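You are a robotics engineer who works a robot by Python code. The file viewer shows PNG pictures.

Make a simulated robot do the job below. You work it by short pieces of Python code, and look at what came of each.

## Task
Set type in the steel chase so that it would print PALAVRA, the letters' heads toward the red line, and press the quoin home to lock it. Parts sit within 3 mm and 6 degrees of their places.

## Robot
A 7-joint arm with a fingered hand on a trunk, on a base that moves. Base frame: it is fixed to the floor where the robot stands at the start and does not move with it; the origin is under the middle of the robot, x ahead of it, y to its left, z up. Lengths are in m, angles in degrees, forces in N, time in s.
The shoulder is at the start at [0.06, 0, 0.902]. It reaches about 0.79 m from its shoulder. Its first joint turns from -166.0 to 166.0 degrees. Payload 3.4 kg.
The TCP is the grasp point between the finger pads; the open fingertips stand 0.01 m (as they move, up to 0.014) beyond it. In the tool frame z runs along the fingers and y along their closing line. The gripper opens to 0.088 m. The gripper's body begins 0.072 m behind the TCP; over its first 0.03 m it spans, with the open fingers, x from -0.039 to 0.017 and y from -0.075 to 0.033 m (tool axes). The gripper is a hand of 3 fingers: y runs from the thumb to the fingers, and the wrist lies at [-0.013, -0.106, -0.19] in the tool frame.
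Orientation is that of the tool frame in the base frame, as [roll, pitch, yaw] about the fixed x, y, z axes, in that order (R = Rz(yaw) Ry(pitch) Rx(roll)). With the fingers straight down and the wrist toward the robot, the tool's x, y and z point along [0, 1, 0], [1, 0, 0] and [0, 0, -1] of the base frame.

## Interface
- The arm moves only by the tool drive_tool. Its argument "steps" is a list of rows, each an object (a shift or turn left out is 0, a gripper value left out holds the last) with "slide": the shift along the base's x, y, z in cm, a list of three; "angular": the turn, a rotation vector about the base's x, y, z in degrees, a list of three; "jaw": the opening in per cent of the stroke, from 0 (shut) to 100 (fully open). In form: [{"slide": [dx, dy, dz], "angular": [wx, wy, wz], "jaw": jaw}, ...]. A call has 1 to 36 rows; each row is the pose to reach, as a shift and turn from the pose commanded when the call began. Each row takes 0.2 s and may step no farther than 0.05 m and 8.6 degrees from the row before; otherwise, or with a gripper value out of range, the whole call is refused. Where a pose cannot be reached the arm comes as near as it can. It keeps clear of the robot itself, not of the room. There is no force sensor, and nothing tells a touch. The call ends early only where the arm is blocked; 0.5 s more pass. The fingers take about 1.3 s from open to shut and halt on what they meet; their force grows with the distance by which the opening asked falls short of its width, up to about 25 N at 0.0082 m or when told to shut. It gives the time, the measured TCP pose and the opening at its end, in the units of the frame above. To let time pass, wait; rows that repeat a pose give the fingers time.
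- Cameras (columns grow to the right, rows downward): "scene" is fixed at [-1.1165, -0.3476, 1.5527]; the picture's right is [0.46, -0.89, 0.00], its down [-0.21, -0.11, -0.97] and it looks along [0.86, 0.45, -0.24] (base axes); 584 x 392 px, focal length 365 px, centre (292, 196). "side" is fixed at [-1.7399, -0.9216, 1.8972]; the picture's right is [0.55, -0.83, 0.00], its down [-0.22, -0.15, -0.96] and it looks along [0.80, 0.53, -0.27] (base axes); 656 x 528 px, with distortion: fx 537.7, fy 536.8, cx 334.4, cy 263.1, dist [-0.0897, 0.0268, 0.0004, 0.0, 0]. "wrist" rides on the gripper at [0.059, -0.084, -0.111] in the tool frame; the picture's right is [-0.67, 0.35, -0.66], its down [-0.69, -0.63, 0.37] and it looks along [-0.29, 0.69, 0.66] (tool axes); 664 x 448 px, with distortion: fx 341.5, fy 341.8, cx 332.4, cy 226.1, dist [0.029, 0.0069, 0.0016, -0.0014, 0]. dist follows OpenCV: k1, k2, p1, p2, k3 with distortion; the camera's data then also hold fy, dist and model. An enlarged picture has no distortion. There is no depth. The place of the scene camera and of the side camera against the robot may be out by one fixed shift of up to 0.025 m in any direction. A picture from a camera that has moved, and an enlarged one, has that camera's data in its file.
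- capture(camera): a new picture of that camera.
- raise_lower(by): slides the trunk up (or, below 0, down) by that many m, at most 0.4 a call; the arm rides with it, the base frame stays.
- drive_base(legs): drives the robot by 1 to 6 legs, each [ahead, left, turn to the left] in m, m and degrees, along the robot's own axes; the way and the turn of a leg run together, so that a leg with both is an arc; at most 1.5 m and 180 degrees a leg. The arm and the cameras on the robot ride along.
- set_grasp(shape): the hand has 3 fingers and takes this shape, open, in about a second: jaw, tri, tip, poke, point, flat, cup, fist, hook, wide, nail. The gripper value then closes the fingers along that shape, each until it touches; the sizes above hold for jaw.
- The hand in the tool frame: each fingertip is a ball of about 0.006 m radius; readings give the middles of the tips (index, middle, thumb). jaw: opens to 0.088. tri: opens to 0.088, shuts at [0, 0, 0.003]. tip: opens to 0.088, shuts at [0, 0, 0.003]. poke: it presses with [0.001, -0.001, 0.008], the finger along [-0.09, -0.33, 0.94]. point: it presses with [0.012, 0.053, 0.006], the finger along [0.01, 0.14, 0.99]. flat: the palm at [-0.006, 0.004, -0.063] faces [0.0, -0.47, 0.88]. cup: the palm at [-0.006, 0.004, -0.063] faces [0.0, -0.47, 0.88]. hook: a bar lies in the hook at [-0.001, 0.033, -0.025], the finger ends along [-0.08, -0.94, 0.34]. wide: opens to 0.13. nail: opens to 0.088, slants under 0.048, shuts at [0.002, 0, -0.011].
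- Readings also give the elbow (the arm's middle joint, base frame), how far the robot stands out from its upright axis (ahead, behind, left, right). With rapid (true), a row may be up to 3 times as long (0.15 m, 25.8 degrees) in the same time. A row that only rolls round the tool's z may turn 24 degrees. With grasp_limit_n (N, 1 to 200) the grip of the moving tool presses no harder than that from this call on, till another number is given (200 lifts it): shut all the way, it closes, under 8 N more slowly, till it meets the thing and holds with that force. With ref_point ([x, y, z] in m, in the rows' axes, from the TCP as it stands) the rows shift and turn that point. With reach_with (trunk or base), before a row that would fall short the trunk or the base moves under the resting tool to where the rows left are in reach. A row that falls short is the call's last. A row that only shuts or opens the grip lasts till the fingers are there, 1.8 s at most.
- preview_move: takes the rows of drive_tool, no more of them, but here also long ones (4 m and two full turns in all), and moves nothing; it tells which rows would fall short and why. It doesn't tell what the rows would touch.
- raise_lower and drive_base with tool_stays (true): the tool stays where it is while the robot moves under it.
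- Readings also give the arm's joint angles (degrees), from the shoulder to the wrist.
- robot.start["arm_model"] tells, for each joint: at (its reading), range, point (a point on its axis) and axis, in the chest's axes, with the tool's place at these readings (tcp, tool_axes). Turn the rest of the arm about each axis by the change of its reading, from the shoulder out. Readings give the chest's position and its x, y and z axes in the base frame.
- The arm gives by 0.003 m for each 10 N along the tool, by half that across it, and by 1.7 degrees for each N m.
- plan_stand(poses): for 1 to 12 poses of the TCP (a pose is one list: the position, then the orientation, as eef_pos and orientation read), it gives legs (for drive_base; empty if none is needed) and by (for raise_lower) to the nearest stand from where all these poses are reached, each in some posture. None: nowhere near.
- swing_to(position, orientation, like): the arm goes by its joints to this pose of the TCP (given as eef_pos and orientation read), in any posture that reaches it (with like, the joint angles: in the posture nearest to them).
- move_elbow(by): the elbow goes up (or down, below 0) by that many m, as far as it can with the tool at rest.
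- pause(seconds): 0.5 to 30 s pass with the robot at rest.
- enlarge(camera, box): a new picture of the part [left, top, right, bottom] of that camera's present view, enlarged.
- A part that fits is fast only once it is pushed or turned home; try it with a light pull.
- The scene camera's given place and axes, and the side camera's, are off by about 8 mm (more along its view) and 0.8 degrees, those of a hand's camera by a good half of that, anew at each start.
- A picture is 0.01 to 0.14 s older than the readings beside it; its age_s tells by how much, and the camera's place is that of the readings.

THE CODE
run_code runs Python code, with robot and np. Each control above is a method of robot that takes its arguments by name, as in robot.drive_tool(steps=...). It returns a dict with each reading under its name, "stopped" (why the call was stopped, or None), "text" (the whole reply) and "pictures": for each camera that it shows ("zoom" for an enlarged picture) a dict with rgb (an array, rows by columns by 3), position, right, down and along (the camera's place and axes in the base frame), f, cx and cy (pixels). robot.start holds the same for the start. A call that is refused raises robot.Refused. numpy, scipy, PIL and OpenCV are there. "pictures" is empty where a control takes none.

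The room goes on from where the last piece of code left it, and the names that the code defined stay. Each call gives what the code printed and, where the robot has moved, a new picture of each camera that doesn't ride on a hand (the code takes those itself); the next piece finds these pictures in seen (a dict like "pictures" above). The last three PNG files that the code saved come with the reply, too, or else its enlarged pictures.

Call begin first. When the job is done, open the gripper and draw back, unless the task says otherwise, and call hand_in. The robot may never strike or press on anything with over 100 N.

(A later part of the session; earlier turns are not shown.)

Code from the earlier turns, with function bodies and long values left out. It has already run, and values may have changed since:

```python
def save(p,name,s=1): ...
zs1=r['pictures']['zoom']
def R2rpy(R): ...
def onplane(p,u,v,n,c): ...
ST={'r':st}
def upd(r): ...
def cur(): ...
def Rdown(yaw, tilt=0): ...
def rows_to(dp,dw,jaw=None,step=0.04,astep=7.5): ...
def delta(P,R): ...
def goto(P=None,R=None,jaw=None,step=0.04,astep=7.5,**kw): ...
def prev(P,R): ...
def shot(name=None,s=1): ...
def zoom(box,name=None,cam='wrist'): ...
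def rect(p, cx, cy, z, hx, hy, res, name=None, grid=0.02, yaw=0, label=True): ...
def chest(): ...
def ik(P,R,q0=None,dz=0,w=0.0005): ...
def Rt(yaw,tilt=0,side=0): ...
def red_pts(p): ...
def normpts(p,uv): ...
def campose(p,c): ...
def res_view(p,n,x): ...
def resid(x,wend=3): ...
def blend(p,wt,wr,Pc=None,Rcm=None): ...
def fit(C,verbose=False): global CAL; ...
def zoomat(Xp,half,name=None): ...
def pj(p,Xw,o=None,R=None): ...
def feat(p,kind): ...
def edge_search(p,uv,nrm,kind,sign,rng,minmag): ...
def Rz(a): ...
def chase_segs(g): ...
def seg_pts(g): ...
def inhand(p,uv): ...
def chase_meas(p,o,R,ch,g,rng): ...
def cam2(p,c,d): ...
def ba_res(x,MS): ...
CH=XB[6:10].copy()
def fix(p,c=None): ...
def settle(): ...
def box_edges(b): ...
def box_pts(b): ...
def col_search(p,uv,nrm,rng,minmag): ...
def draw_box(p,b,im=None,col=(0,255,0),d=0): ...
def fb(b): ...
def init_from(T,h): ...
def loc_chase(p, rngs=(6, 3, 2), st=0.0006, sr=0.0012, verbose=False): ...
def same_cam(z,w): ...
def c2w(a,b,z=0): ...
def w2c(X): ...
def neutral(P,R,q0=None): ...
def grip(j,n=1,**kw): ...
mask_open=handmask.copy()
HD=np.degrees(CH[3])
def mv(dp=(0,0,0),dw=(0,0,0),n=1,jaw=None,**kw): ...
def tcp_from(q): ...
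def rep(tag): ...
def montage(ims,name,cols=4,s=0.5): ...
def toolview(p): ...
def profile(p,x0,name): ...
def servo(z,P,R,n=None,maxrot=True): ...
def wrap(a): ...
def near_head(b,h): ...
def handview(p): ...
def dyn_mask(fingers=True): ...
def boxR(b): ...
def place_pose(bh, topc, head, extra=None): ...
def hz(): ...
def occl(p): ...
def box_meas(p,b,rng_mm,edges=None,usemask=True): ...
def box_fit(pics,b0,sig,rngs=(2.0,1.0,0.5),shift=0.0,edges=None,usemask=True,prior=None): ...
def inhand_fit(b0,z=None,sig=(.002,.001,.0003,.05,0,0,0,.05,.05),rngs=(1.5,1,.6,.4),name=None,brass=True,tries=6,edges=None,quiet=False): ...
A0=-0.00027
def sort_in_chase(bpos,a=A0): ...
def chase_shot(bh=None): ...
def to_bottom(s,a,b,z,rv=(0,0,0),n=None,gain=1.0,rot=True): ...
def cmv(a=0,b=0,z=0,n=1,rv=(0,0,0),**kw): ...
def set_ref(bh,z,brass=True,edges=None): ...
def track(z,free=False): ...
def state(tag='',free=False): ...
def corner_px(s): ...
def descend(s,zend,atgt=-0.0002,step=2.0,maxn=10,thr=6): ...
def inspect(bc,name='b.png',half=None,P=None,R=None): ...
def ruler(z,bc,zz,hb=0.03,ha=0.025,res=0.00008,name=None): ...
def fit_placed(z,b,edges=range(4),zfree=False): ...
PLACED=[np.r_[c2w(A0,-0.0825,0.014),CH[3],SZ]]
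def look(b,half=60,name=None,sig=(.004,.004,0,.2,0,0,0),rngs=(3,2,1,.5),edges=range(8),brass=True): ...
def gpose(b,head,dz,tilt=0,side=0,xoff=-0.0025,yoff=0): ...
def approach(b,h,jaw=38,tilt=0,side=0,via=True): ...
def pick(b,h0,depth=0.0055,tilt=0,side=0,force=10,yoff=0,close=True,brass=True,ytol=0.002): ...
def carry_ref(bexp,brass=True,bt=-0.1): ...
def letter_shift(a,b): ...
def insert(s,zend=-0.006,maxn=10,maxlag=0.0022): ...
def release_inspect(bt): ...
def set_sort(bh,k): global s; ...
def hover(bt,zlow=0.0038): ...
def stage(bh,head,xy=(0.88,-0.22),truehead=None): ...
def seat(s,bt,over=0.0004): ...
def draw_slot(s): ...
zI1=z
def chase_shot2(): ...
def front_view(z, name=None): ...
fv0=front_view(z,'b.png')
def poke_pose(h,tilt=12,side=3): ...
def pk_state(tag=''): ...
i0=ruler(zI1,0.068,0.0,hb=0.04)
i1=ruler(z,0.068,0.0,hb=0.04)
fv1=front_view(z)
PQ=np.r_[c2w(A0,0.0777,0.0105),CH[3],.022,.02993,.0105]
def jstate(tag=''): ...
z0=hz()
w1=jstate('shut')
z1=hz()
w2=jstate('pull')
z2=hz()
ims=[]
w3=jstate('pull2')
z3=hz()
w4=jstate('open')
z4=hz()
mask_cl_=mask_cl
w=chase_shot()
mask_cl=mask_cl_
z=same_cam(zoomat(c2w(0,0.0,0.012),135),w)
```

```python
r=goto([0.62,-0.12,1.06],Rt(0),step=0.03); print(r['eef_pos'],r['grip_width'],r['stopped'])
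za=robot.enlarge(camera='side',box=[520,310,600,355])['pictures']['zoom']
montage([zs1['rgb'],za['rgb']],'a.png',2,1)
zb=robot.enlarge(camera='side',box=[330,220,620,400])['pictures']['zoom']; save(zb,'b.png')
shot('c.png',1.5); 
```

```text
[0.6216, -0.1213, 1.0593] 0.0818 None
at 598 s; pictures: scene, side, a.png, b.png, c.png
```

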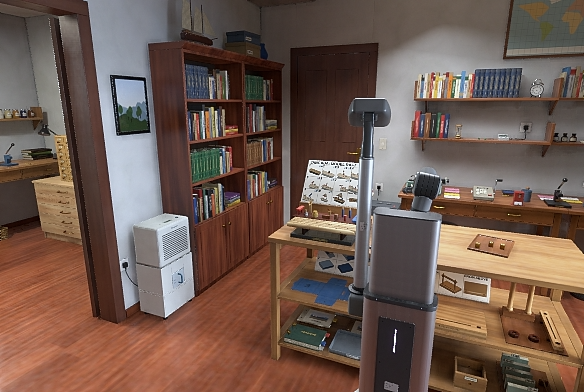

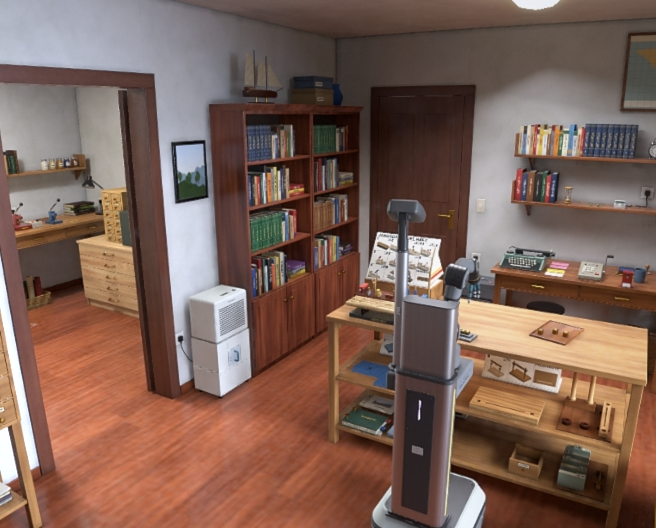

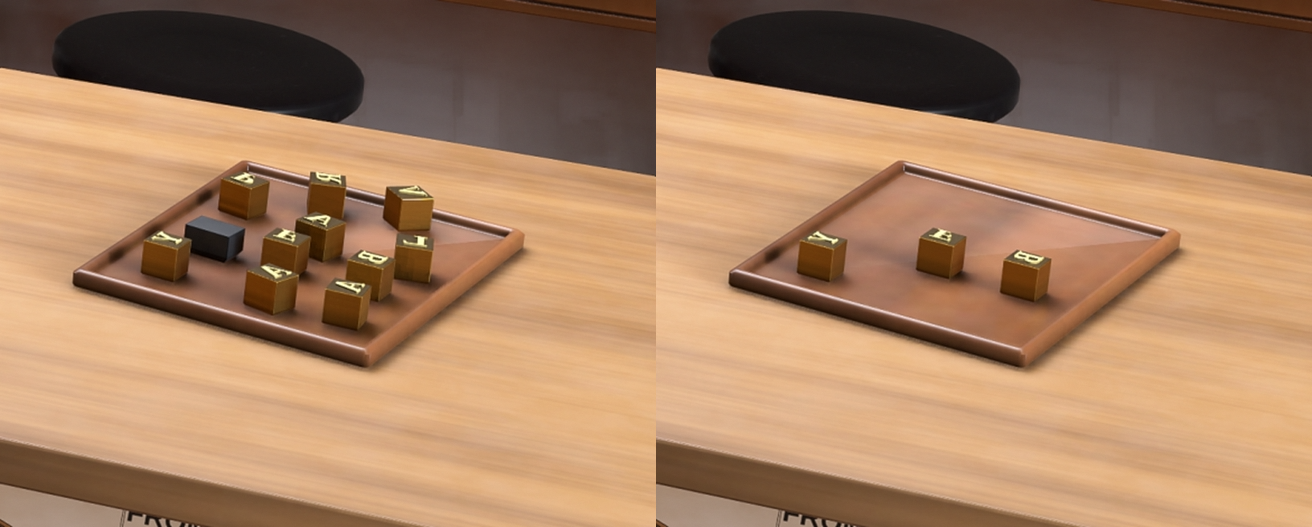

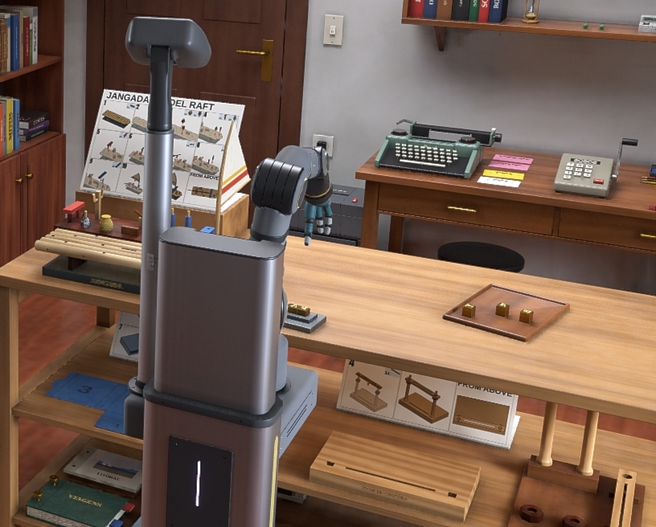

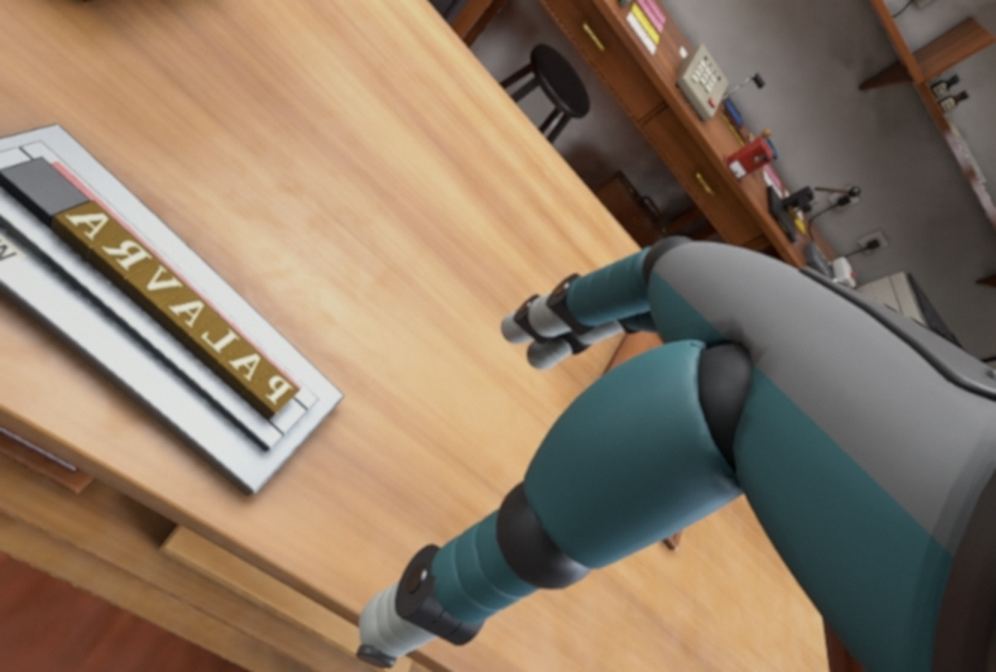

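Request:
hand_in()

```text
Handed in.
```

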